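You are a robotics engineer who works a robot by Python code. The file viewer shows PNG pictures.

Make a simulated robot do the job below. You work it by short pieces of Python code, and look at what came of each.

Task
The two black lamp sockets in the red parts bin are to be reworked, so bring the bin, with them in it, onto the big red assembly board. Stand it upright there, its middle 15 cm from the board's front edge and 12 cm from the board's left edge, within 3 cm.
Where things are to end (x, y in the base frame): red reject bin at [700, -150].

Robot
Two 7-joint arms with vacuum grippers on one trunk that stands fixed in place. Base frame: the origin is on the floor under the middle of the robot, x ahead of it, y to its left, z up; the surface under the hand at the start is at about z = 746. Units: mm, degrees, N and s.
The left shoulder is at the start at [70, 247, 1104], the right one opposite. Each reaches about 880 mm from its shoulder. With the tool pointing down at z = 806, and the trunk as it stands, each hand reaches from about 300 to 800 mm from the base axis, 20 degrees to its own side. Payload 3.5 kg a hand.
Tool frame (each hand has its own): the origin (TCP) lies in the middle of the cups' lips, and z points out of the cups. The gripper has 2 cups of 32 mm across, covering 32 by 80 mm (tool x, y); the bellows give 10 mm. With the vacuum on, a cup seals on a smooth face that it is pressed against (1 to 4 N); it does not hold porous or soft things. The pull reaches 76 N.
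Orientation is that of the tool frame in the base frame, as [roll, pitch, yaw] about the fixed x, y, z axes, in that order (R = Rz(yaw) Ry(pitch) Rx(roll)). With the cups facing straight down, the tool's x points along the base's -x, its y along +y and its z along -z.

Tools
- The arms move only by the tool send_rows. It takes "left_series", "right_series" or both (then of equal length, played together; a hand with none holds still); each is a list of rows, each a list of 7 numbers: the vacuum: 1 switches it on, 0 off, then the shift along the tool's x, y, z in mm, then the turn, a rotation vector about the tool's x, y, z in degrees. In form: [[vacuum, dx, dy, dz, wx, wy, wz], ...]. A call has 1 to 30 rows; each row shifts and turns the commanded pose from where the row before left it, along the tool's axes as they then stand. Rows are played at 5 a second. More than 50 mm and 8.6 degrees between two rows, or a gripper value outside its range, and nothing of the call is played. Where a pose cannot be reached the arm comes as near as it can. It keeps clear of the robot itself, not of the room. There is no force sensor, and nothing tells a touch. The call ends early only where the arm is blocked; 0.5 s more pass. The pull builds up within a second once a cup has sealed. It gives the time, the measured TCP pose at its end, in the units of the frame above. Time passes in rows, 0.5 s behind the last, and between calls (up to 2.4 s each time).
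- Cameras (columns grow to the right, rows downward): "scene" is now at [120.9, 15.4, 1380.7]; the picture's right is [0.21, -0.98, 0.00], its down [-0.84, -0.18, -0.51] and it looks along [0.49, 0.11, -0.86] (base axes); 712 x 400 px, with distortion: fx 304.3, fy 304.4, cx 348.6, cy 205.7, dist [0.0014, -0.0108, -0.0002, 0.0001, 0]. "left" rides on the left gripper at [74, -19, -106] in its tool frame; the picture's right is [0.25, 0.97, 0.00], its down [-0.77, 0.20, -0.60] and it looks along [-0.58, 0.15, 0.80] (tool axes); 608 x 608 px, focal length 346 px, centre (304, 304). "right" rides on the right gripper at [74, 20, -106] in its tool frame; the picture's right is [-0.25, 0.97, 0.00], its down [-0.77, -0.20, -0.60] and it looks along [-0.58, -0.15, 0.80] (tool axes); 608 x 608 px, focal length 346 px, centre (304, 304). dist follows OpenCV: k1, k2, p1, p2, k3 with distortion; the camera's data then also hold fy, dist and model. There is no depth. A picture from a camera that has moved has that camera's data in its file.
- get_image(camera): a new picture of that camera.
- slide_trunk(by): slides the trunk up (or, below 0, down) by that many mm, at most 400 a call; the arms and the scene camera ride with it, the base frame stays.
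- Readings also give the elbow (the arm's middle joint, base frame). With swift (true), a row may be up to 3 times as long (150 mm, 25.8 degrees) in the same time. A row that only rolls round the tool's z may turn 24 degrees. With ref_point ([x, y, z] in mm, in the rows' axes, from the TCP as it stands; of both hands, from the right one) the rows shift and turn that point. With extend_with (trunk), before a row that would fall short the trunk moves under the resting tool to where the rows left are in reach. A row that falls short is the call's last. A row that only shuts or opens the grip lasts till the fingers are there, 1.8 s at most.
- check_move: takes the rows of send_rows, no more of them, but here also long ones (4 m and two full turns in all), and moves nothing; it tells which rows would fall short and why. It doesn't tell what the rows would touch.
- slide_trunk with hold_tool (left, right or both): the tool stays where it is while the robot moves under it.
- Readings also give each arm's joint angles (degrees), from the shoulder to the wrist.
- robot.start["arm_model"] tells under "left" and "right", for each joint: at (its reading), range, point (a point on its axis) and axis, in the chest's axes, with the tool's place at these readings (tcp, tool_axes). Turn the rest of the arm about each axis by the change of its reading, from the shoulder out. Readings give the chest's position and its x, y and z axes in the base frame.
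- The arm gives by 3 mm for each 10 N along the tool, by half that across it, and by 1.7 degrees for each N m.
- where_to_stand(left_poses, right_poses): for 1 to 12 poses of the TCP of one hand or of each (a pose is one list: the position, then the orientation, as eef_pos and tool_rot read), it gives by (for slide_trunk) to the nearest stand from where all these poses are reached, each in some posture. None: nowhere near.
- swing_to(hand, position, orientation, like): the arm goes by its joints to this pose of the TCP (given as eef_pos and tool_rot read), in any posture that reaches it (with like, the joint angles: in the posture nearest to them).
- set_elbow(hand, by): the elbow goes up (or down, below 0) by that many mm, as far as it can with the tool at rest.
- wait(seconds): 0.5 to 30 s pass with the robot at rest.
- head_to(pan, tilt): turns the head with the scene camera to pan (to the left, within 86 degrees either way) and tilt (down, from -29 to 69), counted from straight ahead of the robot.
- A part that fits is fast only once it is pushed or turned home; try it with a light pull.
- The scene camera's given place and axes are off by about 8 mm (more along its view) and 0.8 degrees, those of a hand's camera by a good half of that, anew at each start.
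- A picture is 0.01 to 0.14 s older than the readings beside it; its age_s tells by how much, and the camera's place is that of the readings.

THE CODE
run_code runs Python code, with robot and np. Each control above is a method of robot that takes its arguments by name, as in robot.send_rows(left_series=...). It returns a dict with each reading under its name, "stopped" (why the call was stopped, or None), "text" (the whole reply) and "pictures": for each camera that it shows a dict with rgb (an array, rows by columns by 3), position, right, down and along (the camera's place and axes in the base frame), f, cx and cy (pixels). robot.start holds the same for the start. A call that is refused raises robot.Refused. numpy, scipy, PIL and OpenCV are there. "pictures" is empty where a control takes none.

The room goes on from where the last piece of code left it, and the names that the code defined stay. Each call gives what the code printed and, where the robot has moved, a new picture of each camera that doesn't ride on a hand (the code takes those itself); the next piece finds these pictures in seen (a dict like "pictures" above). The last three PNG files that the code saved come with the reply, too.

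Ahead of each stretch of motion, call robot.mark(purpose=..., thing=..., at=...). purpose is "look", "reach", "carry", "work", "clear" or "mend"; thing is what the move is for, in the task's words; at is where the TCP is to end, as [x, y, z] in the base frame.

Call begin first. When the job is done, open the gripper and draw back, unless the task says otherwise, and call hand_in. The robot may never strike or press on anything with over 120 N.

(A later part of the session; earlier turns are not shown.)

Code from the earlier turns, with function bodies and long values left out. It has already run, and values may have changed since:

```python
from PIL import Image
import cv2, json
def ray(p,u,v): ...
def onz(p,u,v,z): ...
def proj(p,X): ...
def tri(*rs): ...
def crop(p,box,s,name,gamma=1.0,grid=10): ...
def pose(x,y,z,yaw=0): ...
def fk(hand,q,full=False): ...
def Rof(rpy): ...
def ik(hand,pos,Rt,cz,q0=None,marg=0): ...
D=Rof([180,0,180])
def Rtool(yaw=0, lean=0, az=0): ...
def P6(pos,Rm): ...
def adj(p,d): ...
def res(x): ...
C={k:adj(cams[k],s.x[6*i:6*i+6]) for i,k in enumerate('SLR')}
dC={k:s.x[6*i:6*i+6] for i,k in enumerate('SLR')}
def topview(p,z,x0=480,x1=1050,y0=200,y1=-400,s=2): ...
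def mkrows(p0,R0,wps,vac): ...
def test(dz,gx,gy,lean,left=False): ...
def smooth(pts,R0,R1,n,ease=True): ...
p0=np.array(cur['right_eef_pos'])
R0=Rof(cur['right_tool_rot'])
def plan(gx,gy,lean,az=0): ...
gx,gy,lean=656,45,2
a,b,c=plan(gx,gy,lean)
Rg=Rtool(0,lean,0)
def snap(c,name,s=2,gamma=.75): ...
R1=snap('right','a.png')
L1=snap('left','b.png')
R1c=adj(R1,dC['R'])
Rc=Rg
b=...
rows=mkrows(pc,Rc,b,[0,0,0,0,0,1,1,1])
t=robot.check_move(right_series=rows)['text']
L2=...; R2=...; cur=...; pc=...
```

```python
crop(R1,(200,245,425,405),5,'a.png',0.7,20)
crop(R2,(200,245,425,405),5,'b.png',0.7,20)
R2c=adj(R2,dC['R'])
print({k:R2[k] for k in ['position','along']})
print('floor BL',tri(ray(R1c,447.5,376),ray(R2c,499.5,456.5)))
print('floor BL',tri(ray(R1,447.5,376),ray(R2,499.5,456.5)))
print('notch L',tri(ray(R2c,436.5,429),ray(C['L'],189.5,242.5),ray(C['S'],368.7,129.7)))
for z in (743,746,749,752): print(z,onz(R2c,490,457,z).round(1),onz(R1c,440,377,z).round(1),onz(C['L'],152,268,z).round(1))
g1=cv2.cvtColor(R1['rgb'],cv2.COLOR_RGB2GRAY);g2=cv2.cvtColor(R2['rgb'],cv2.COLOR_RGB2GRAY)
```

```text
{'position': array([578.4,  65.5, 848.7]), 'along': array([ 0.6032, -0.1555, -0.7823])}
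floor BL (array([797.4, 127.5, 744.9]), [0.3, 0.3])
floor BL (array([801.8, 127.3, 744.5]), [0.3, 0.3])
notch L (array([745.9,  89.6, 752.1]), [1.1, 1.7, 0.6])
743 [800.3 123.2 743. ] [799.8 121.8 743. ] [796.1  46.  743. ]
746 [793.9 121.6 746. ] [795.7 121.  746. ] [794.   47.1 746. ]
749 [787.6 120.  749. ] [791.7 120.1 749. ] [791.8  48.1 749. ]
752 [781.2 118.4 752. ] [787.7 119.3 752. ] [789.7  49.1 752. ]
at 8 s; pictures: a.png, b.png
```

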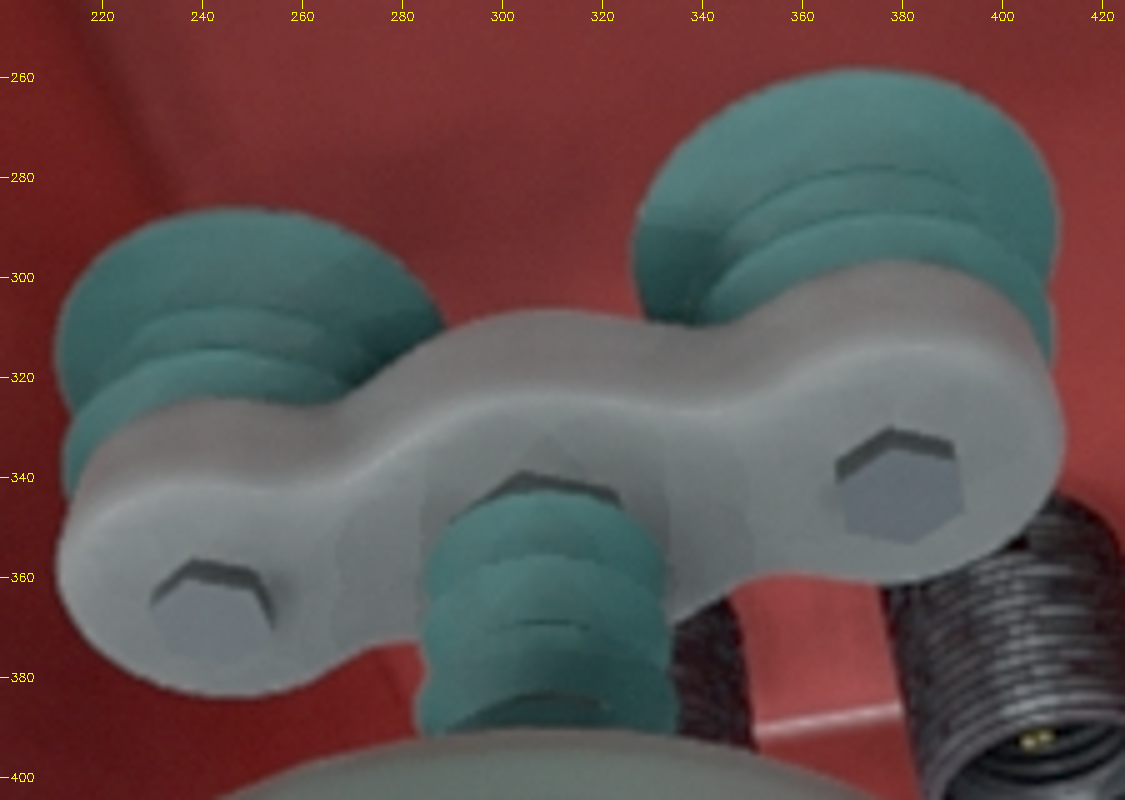

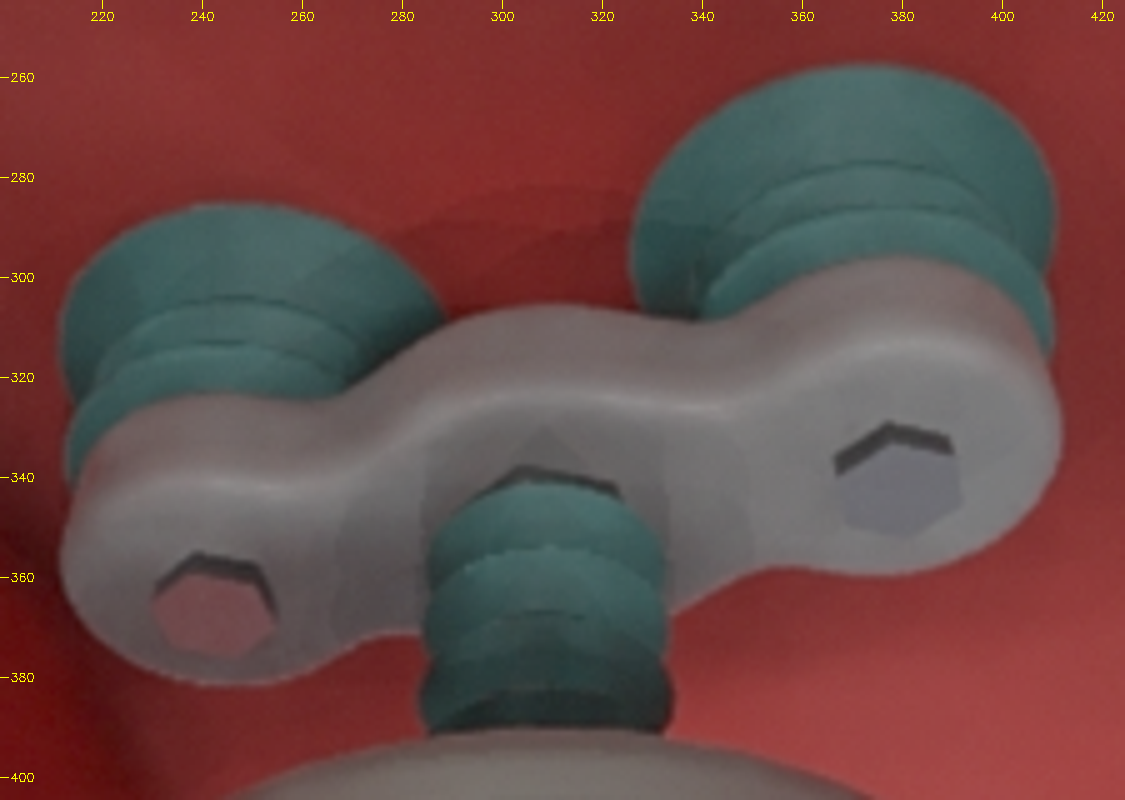

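```python
crop(R2,(390,395,530,545),7,'a.png',0.7,10)
crop(R1,(360,330,470,430),9,'b.png',0.7,10)
crop(L2,(90,100,220,300),6,'c.png',0.7,10)
```

```text
at 8 s; pictures: a.png, b.png, c.png
```

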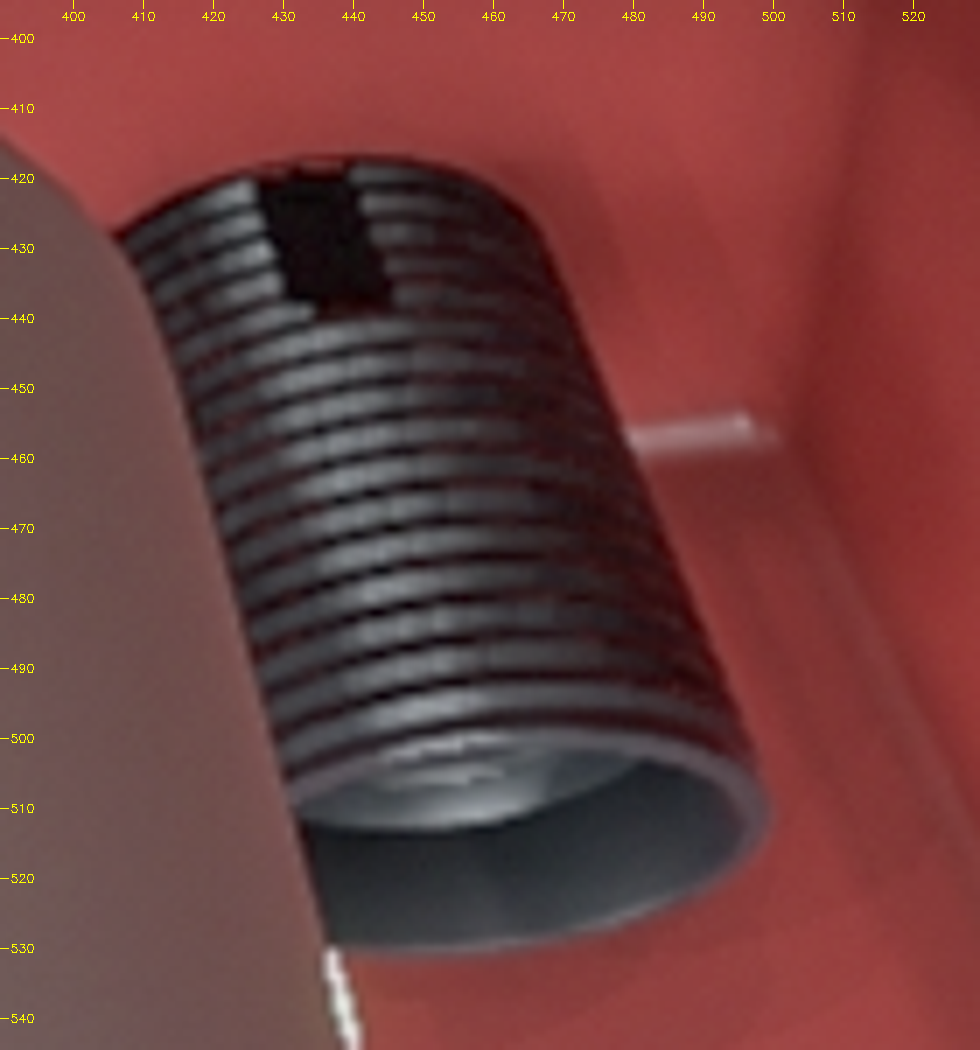

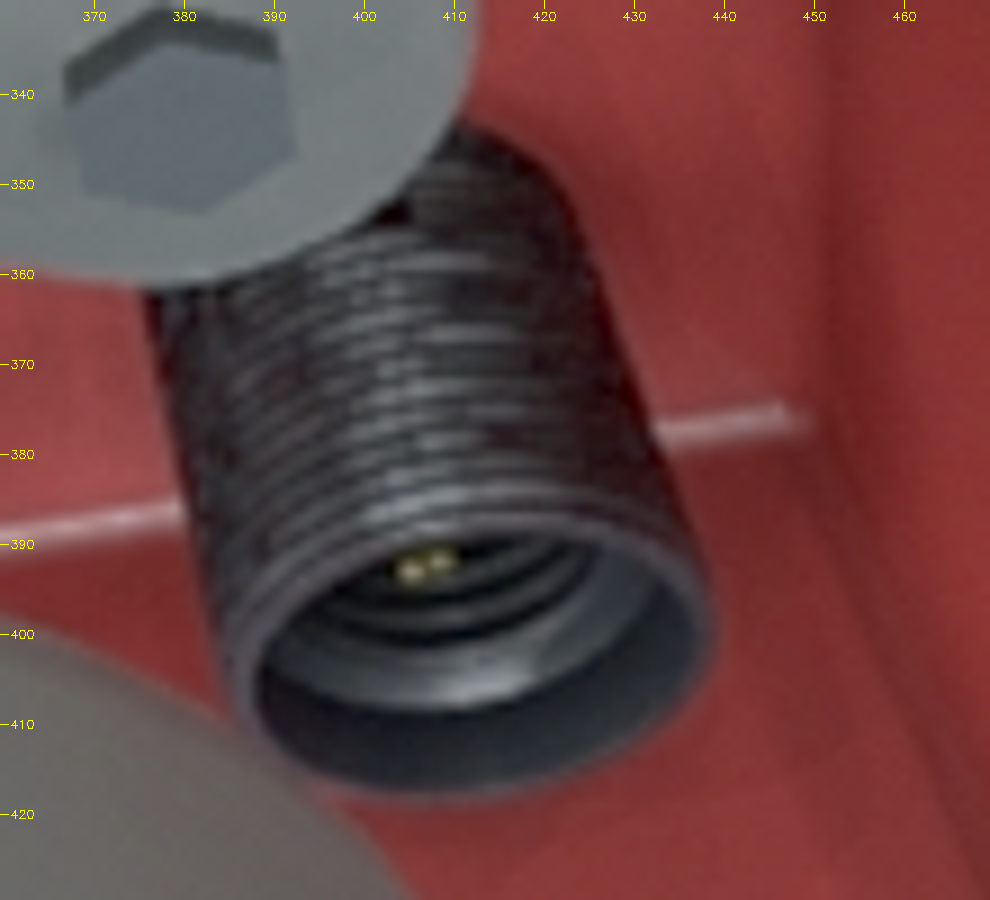

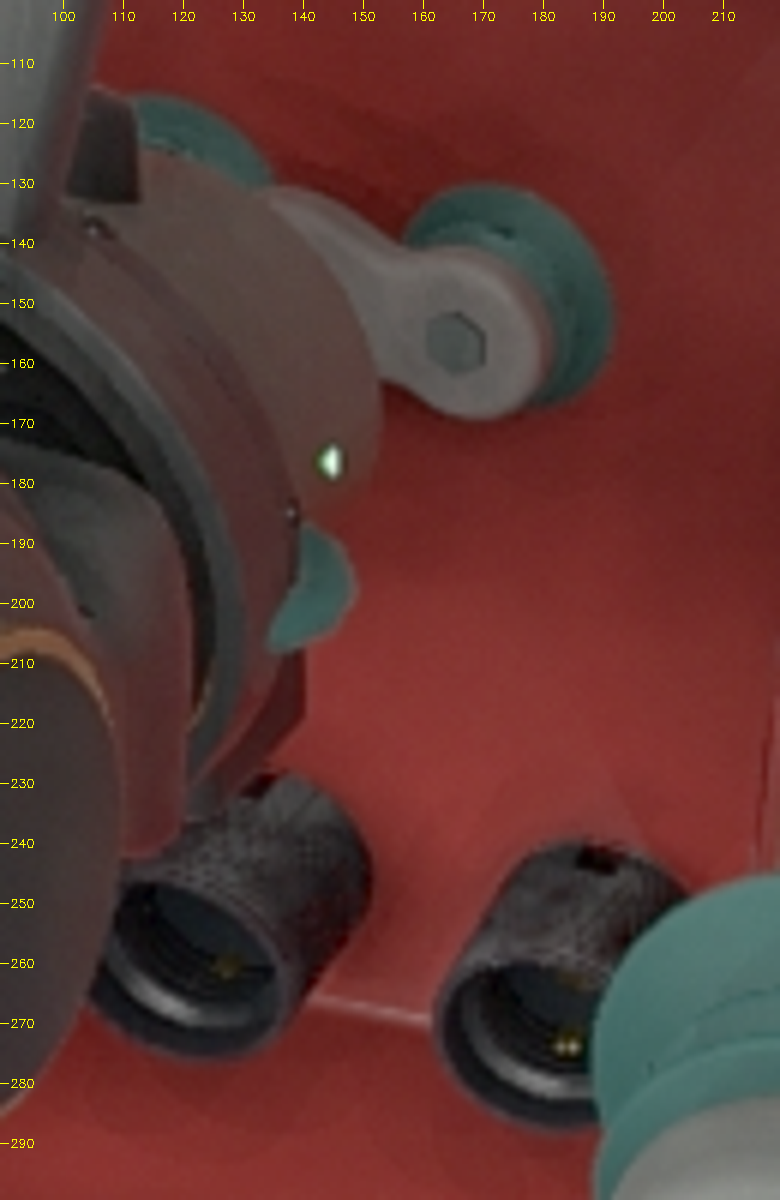

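```python
w=[([gx,gy,741],Rg)]
rows=mkrows(pc,Rg,w,1)
t=robot.check_move(right_series=rows)['text']; print(t)
if t.startswith('every'):
    cur=robot.send_rows(right_series=rows); print(cur['text']); pc=np.array(w[-1][0],float)
    R3=robot.get_image(camera='right')['pictures']['right']
    crop(R3,(200,245,425,405),5,'b.png',0.7,20)
```

```text
every row is in reach
time: 8.5
left_eef_pos: [626.6, 179.7, 977.8]
left_tool_rot: [-180.0, 0.1, 180.0]
left_joint angles: [142.9, -3.9, 6.3, 75.9, 1.8, -66.8, 5.7]
left_elbow: [309.4, 218.7, 1271.6]
right_eef_pos: [657.0, 44.3, 744.1]
right_tool_rot: [-179.9, 1.3, 179.9]
right_joint angles: [105.2, -23.3, 24.6, 42.3, 34.9, -56.2, -1.7]
right_elbow: [388.8, -93.0, 1061.9]
right joints allow a turn about the tool's z of: [190.0, -30.0]
trunk travel left (down, up): [-500.0, 340.0]
chest position: [-1.2, 0.0, 1005.5]
chest axes: [[1.0, 0.0001, 0.0012], [-0.0001, 1.0, -0.0001], [-0.0012, 0.0001, 1.0]]
head pan, tilt: [12.3, 59.6]
at 8 s; pictures: scene, b.png
```

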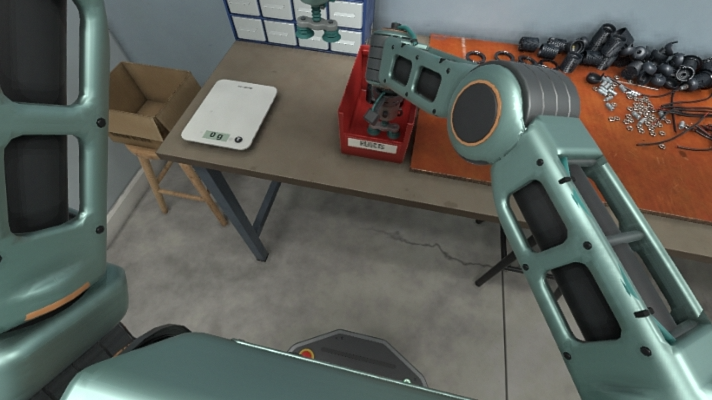

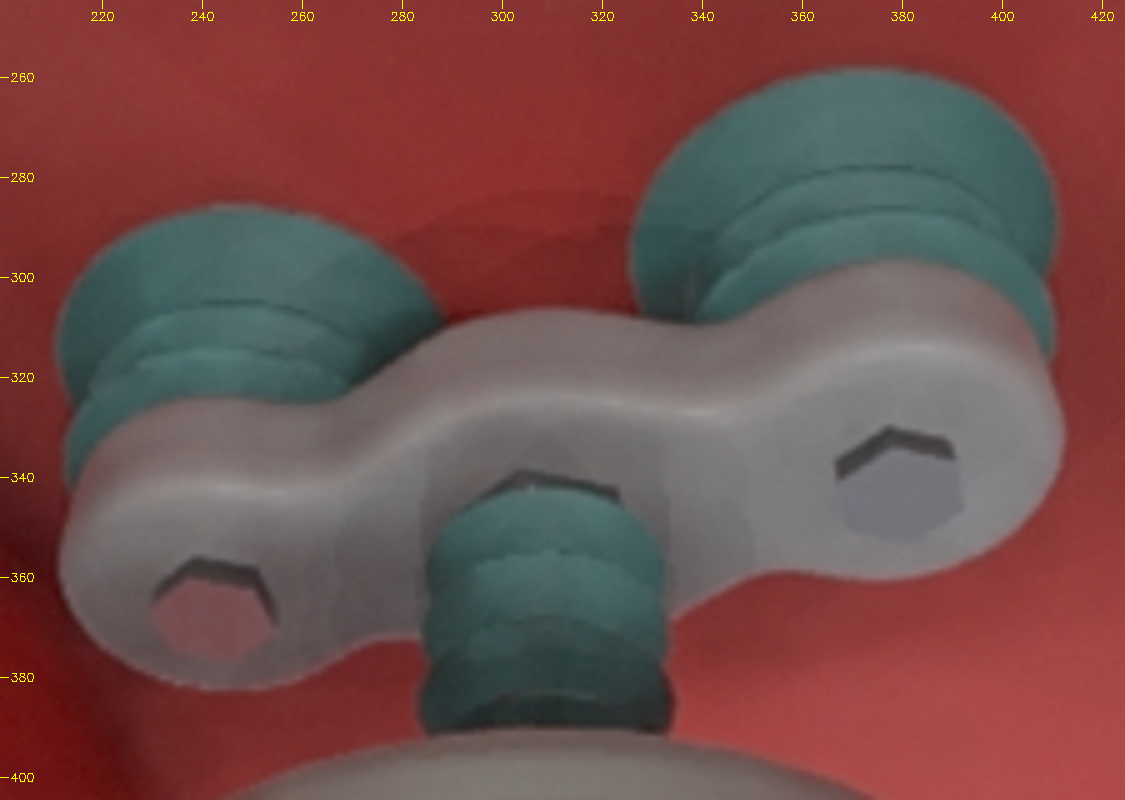

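```python
w=[([gx,gy,746],Rg),([gx,gy,754],Rg),([gx,gy-1,765],Rg),([gx,gy-2,775],Rg),([gx,gy-4,780],Rg)]
rows=mkrows(pc,Rg,w,1)
t=robot.check_move(right_series=rows)['text']; print(t)
if t.startswith('every'):
    robot.mark(purpose='carry',thing='red parts bin with the two lamp sockets',at=[675,-166,753])
    cur=robot.send_rows(right_series=rows); print(cur['text']); pc=np.array(w[-1][0],float)
    R4=snap('right','a.png'); L4=snap('left','b.png')
    S4=robot.get_image(camera='scene')['pictures']['scene']; crop(S4,(310,10,470,190),6,'c.png',.7)
```

```text
every row is in reach
time: 9.8
left_eef_pos: [627.1, 179.8, 977.3]
left_tool_rot: [-180.0, 0.0, 180.0]
left_joint angles: [142.9, -3.9, 6.3, 75.8, 1.8, -66.9, 5.7]
left_elbow: [309.4, 218.7, 1271.6]
right_eef_pos: [656.1, 40.6, 778.3]
right_tool_rot: [-179.8, 1.8, 180.0]
right_joint angles: [110.3, -22.2, 26.6, 46.3, 35.7, -56.6, -1.8]
right_elbow: [383.7, -101.3, 1094.1]
right joints allow a turn about the tool's z of: [190.0, -20.0]
trunk travel left (down, up): [-500.0, 340.0]
chest position: [-0.1, 0.7, 1004.7]
chest axes: [[1.0, 0.0, -0.0004], [0.0, 1.0, 0.0], [0.0004, 0.0, 1.0]]
head pan, tilt: [12.3, 59.6]
at 10 s; pictures: scene, a.png, b.png, c.png
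```

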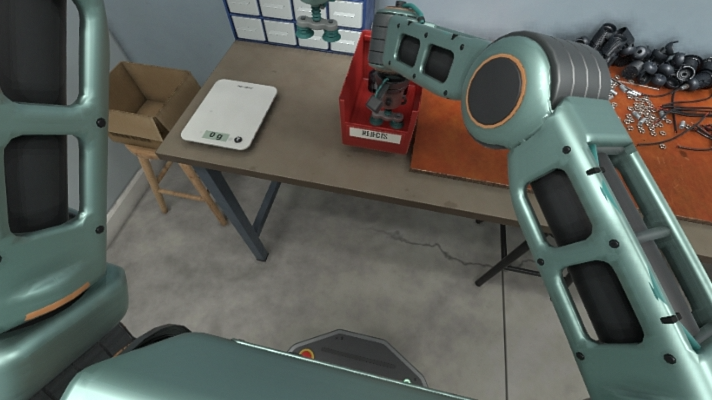

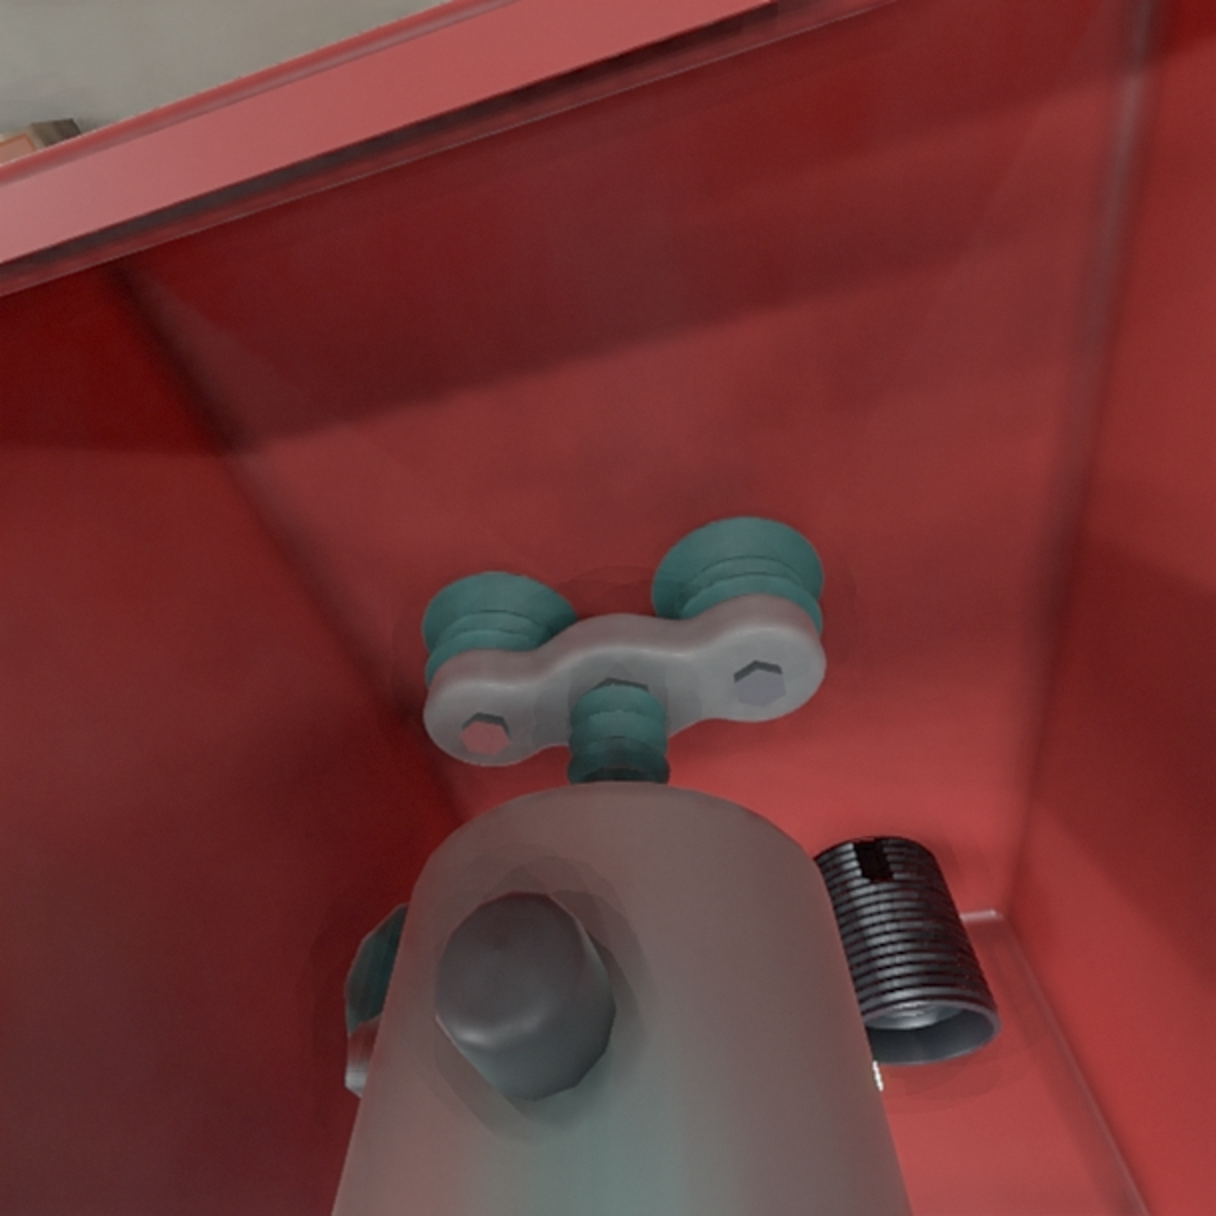

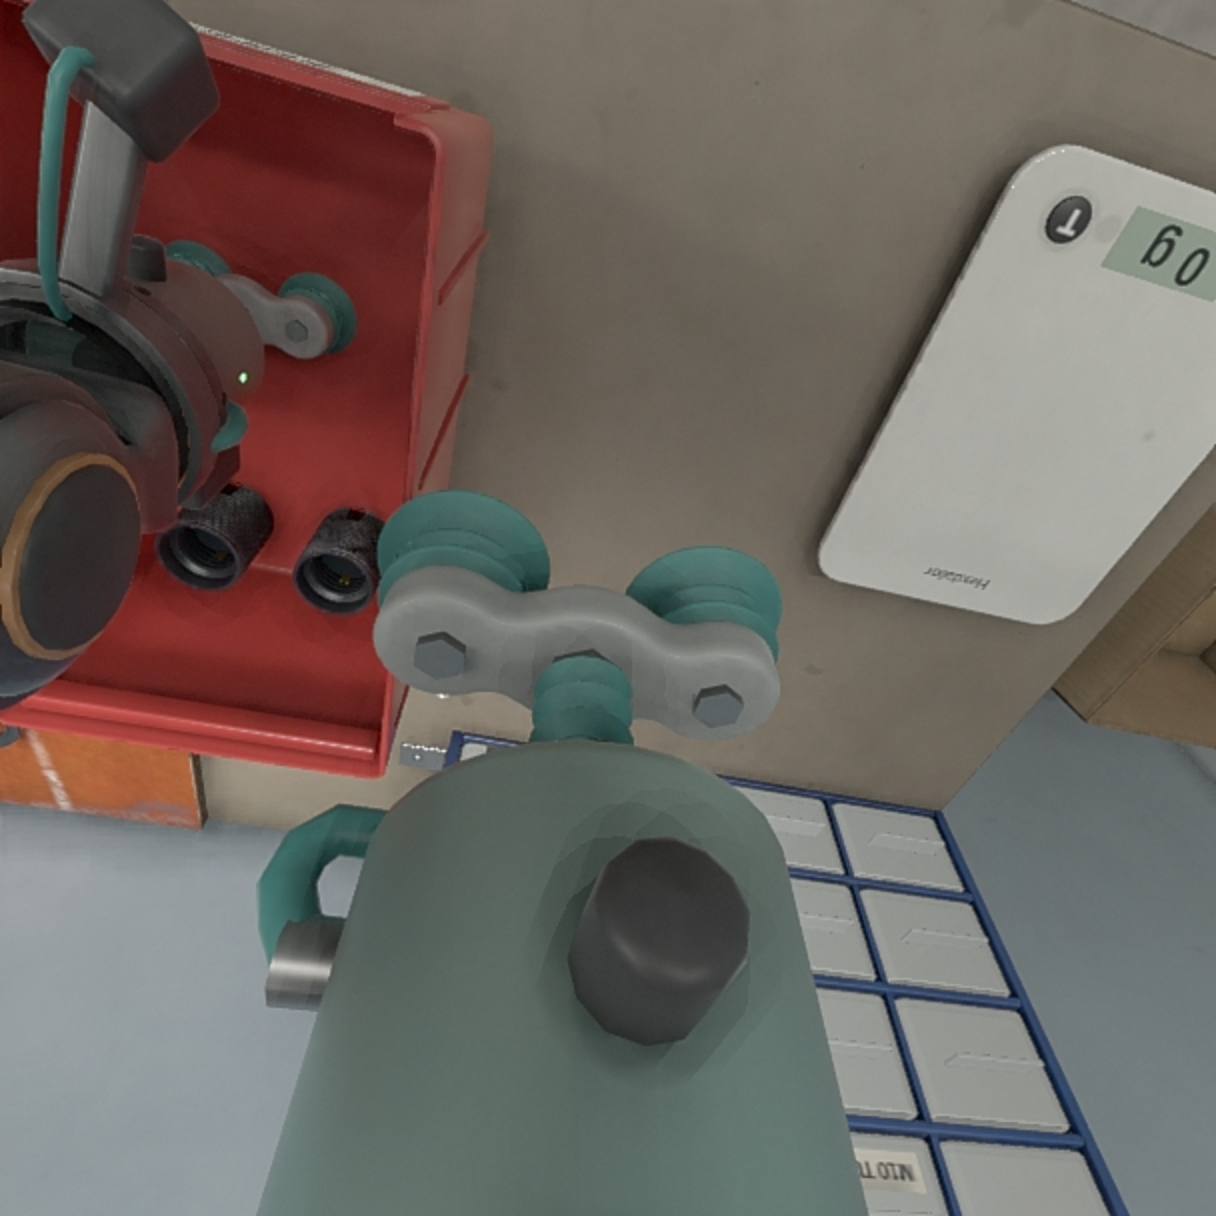

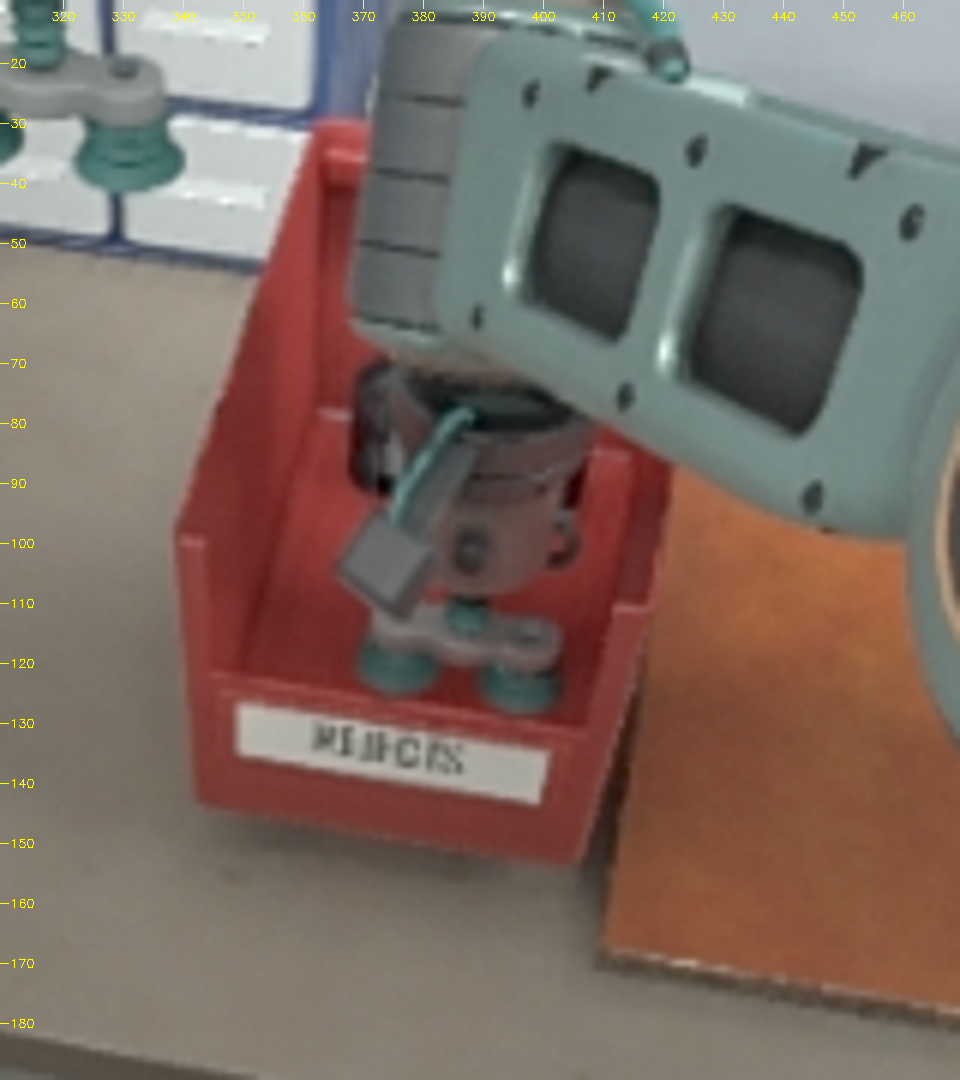

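```python
Rp=Rtool(0,1.5,0); tx,ty=675,-165.5
w=smooth([pc,[661,-10,783],[669,-100,782],[674,-155,774],[tx,ty,761]],Rg,Rp,12)+[([tx,ty,757],Rp),([tx,ty,754],Rp),([tx,ty,752.5],Rp)]
print(np.array([x[0] for x in w]).round())
rows=mkrows(pc,Rg,w,1)
t=robot.check_move(right_series=rows)['text']; print(t)
if t.startswith('every'):
    cur=robot.send_rows(right_series=rows); print(cur['text']); pc=np.array(w[-1][0],float)
    R5=snap('right','a.png'); L5=snap('left','b.png')
    S5=robot.get_image(camera='scene')['pictures']['scene']; crop(S5,(390,20,560,200),6,'c.png',.7)
```

```text
[[ 657.   30.  781.]
 [ 659.   15.  782.]
 [ 660.   -2.  783.]
 [ 662.  -22.  783.]
 [ 664.  -43.  783.]
 [ 666.  -66.  783.]
 [ 668.  -88.  782.]
 [ 670. -109.  782.]
 [ 672. -130.  780.]
 [ 673. -148.  776.]
 [ 674. -159.  771.]
 [ 675. -166.  761.]
 [ 675. -166.  757.]
 [ 675. -166.  754.]
 [ 675. -166.  752.]]
every row is in reach
time: 13.2
left_eef_pos: [625.9, 180.4, 976.7]
left_tool_rot: [-180.0, 0.0, 180.0]
left_joint angles: [143.0, -3.9, 6.3, 75.7, 1.8, -67.1, 5.7]
left_elbow: [307.6, 220.0, 1269.9]
right_eef_pos: [677.0, -166.7, 757.2]
right_tool_rot: [-179.8, 1.5, 180.0]
right_joint angles: [114.2, 0.6, 23.9, 64.4, 32.6, -45.3, -15.4]
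right_elbow: [406.8, -236.8, 1120.8]
right joints allow a turn about the tool's z of: [220.0, -240.0]
trunk travel left (down, up): [-500.0, 340.0]
chest position: [-1.1, -0.2, 1003.4]
chest axes: [[1.0, -0.0001, 0.0005], [0.0001, 1.0, -0.0001], [-0.0005, 0.0001, 1.0]]
head pan, tilt: [12.3, 59.6]
at 13 s; pictures: scene, a.png, b.png, c.png
```

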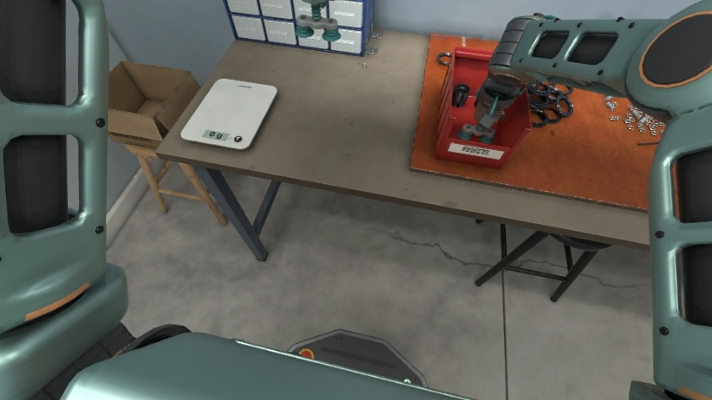

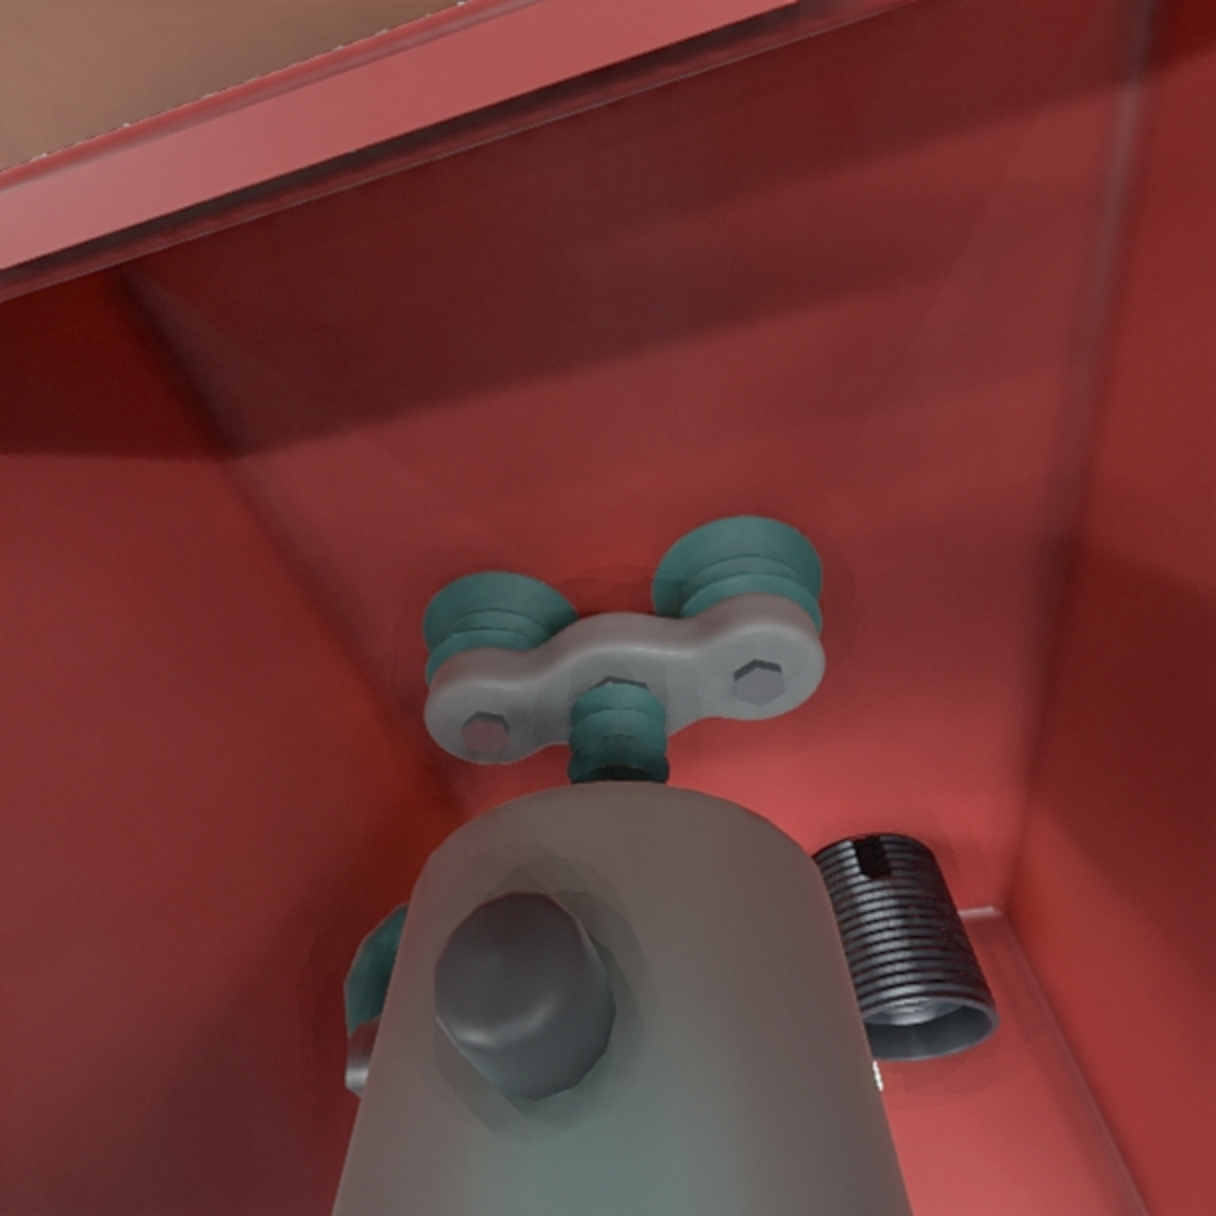

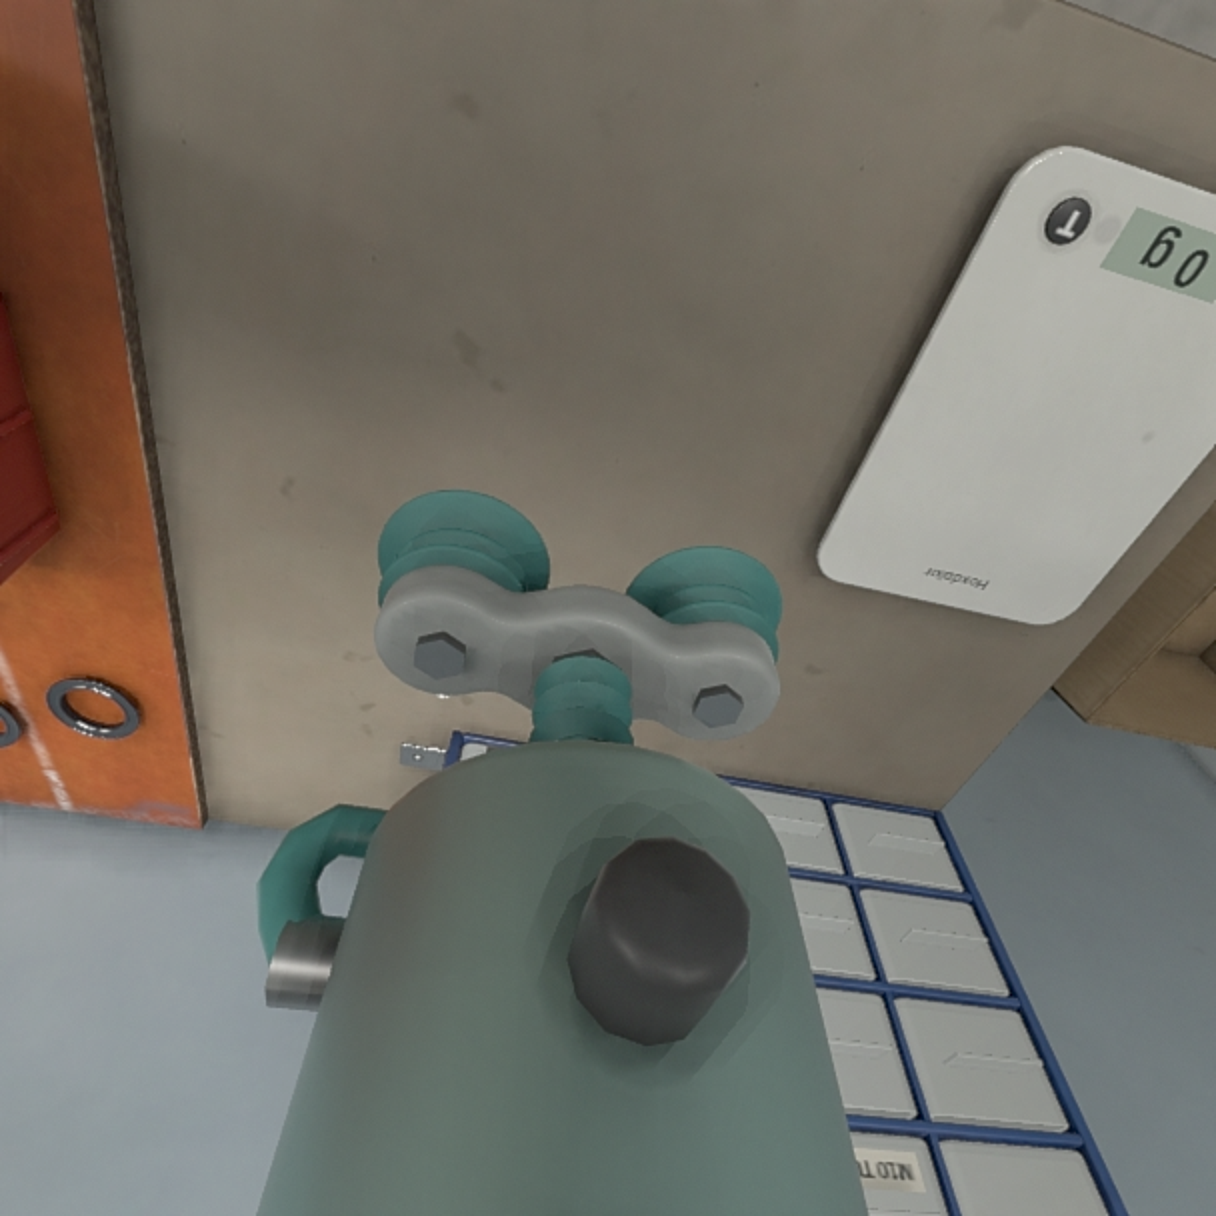

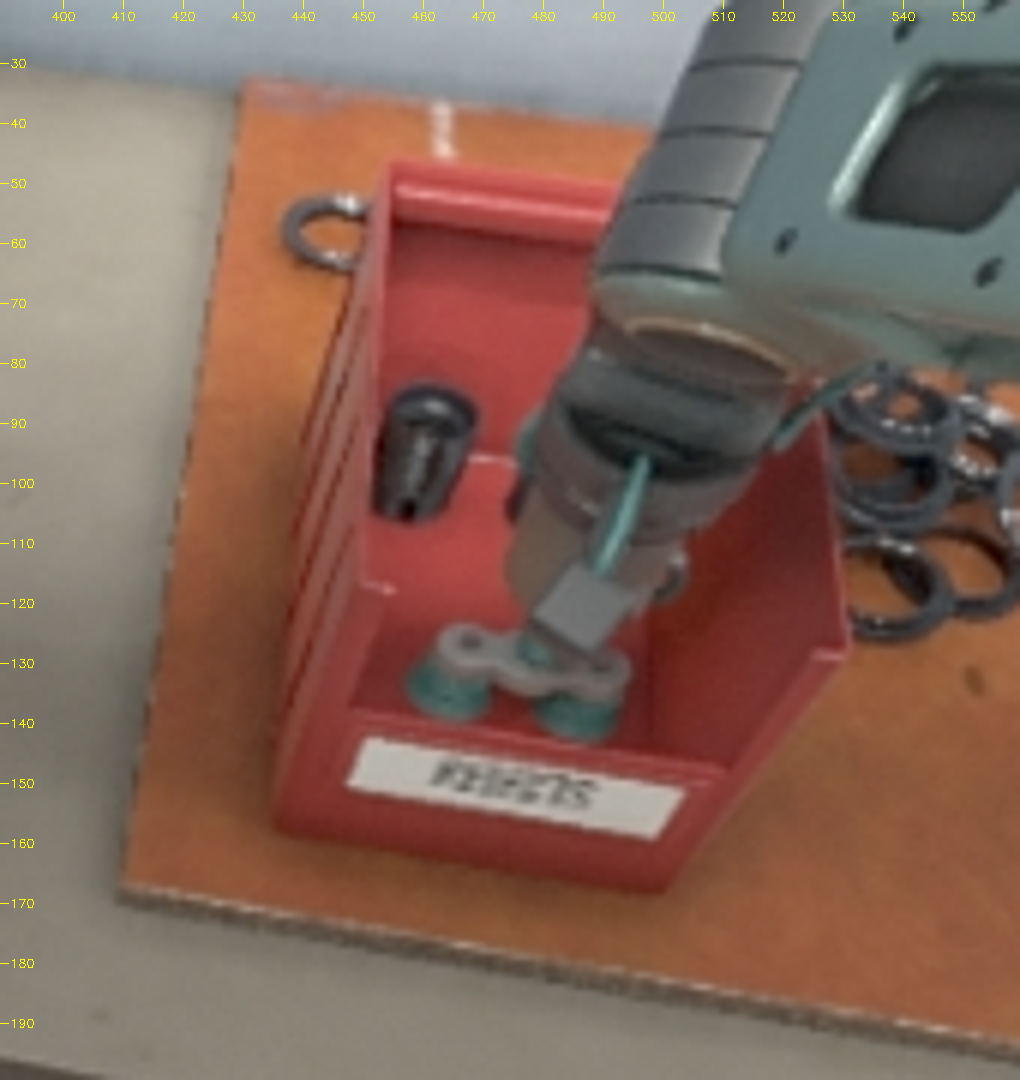

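```python
S5c=adj(S5,dC['S']); L5c=adj(L5,dC['L'])
z=757
bFL=onz(S5c,409.5,167,z); bF2=onz(S5c,559,193,z); bBL=onz(S5c,430,32.5,z)
fl=onz(S5c,435.5,158,z); fr=onz(S5c,500.5,168.5,z); bl=onz(L5c,29.5,263,z)
print('board',bFL.round(1),bF2.round(1),bBL.round(1),'L edge',onz(L5c,76,240,z).round(1))
print('bin',fl.round(1),fr.round(1),bl.round(1),'top BL',onz(S5c,454.5,46.5,z+120).round(1))
cx=(fl[0]+fr[0])/4+bl[0]/2; cy=(fl[1]+fr[1])/2
print('centre',cx,cy,'from front',cx-bFL[0],'from left',bFL[1]-cy)
```

```text
board [552.  -29.1 757. ] [ 553.  -337.3  757. ] [1077.8  -29.5  757. ] L edge [770.5 -26.3 757. ]
bin [589.6 -82.1 757. ] [ 591.4 -221.3  757. ] [812.7 -79.2 757. ] top BL [815.1 -78.  877. ]
centre 701.5630912590664 -151.65280197502466 from front 149.57685451424038 from left 122.57430322704653
at 13 s; pictures: none, as the robot has not moved
```

```python
w=[([tx,ty,755],Rp),([tx,ty,756],Rp),([tx,ty,757],Rp),([tx,ty,759],Rp)]
w+=smooth([[tx,ty,759],[tx-1,-162,800],[668,-158,870],[645,-162,925],[590,-185,965]],Rp,D,10)
print(np.array([x[0] for x in w]).round())
rows=mkrows(pc,Rp,w,0)
t=robot.check_move(right_series=rows)['text']; print(t)
if t.startswith('every'):
    robot.mark(purpose='clear',thing='red parts bin',at=[590,-185,965])
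    cur=robot.send_rows(right_series=rows); print(cur['text']); pc=np.array(w[-1][0],float)
    R6=snap('right','a.png'); L6=snap('left','b.png')
    S6=robot.get_image(camera='scene')['pictures']['scene']; crop(S6,(390,20,560,200),6,'c.png',.7)
```

```text
[[ 675. -166.  755.]
 [ 675. -166.  756.]
 [ 675. -166.  757.]
 [ 675. -166.  759.]
 [ 675. -164.  775.]
 [ 674. -162.  796.]
 [ 673. -160.  822.]
 [ 671. -159.  850.]
 [ 666. -158.  880.]
 [ 655. -160.  909.]
 [ 640. -163.  931.]
 [ 623. -170.  947.]
 [ 605. -178.  959.]
 [ 590. -185.  965.]]
every row is in reach
time: 16.6
left_eef_pos: [626.5, 179.4, 977.5]
left_tool_rot: [-180.0, 0.0, 180.0]
left_joint angles: [143.0, -3.9, 6.3, 75.7, 1.8, -67.1, 5.7]
left_elbow: [307.6, 220.0, 1269.9]
right_eef_pos: [590.8, -185.3, 960.7]
right_tool_rot: [-180.0, -0.1, 180.0]
right_joint angles: [143.6, 5.8, 25.4, 84.1, 38.3, -58.1, -15.9]
right_elbow: [308.4, -270.8, 1271.8]
right joints allow a turn about the tool's z of: [210.0, -200.0]
trunk travel left (down, up): [-500.0, 340.0]
chest position: [0.9, 1.3, 1003.0]
chest axes: [[1.0, 0.0, -0.0005], [0.0, 1.0, -0.0001], [0.0005, 0.0001, 1.0]]
head pan, tilt: [12.3, 59.6]
at 17 s; pictures: scene, a.png, b.png, c.png
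```

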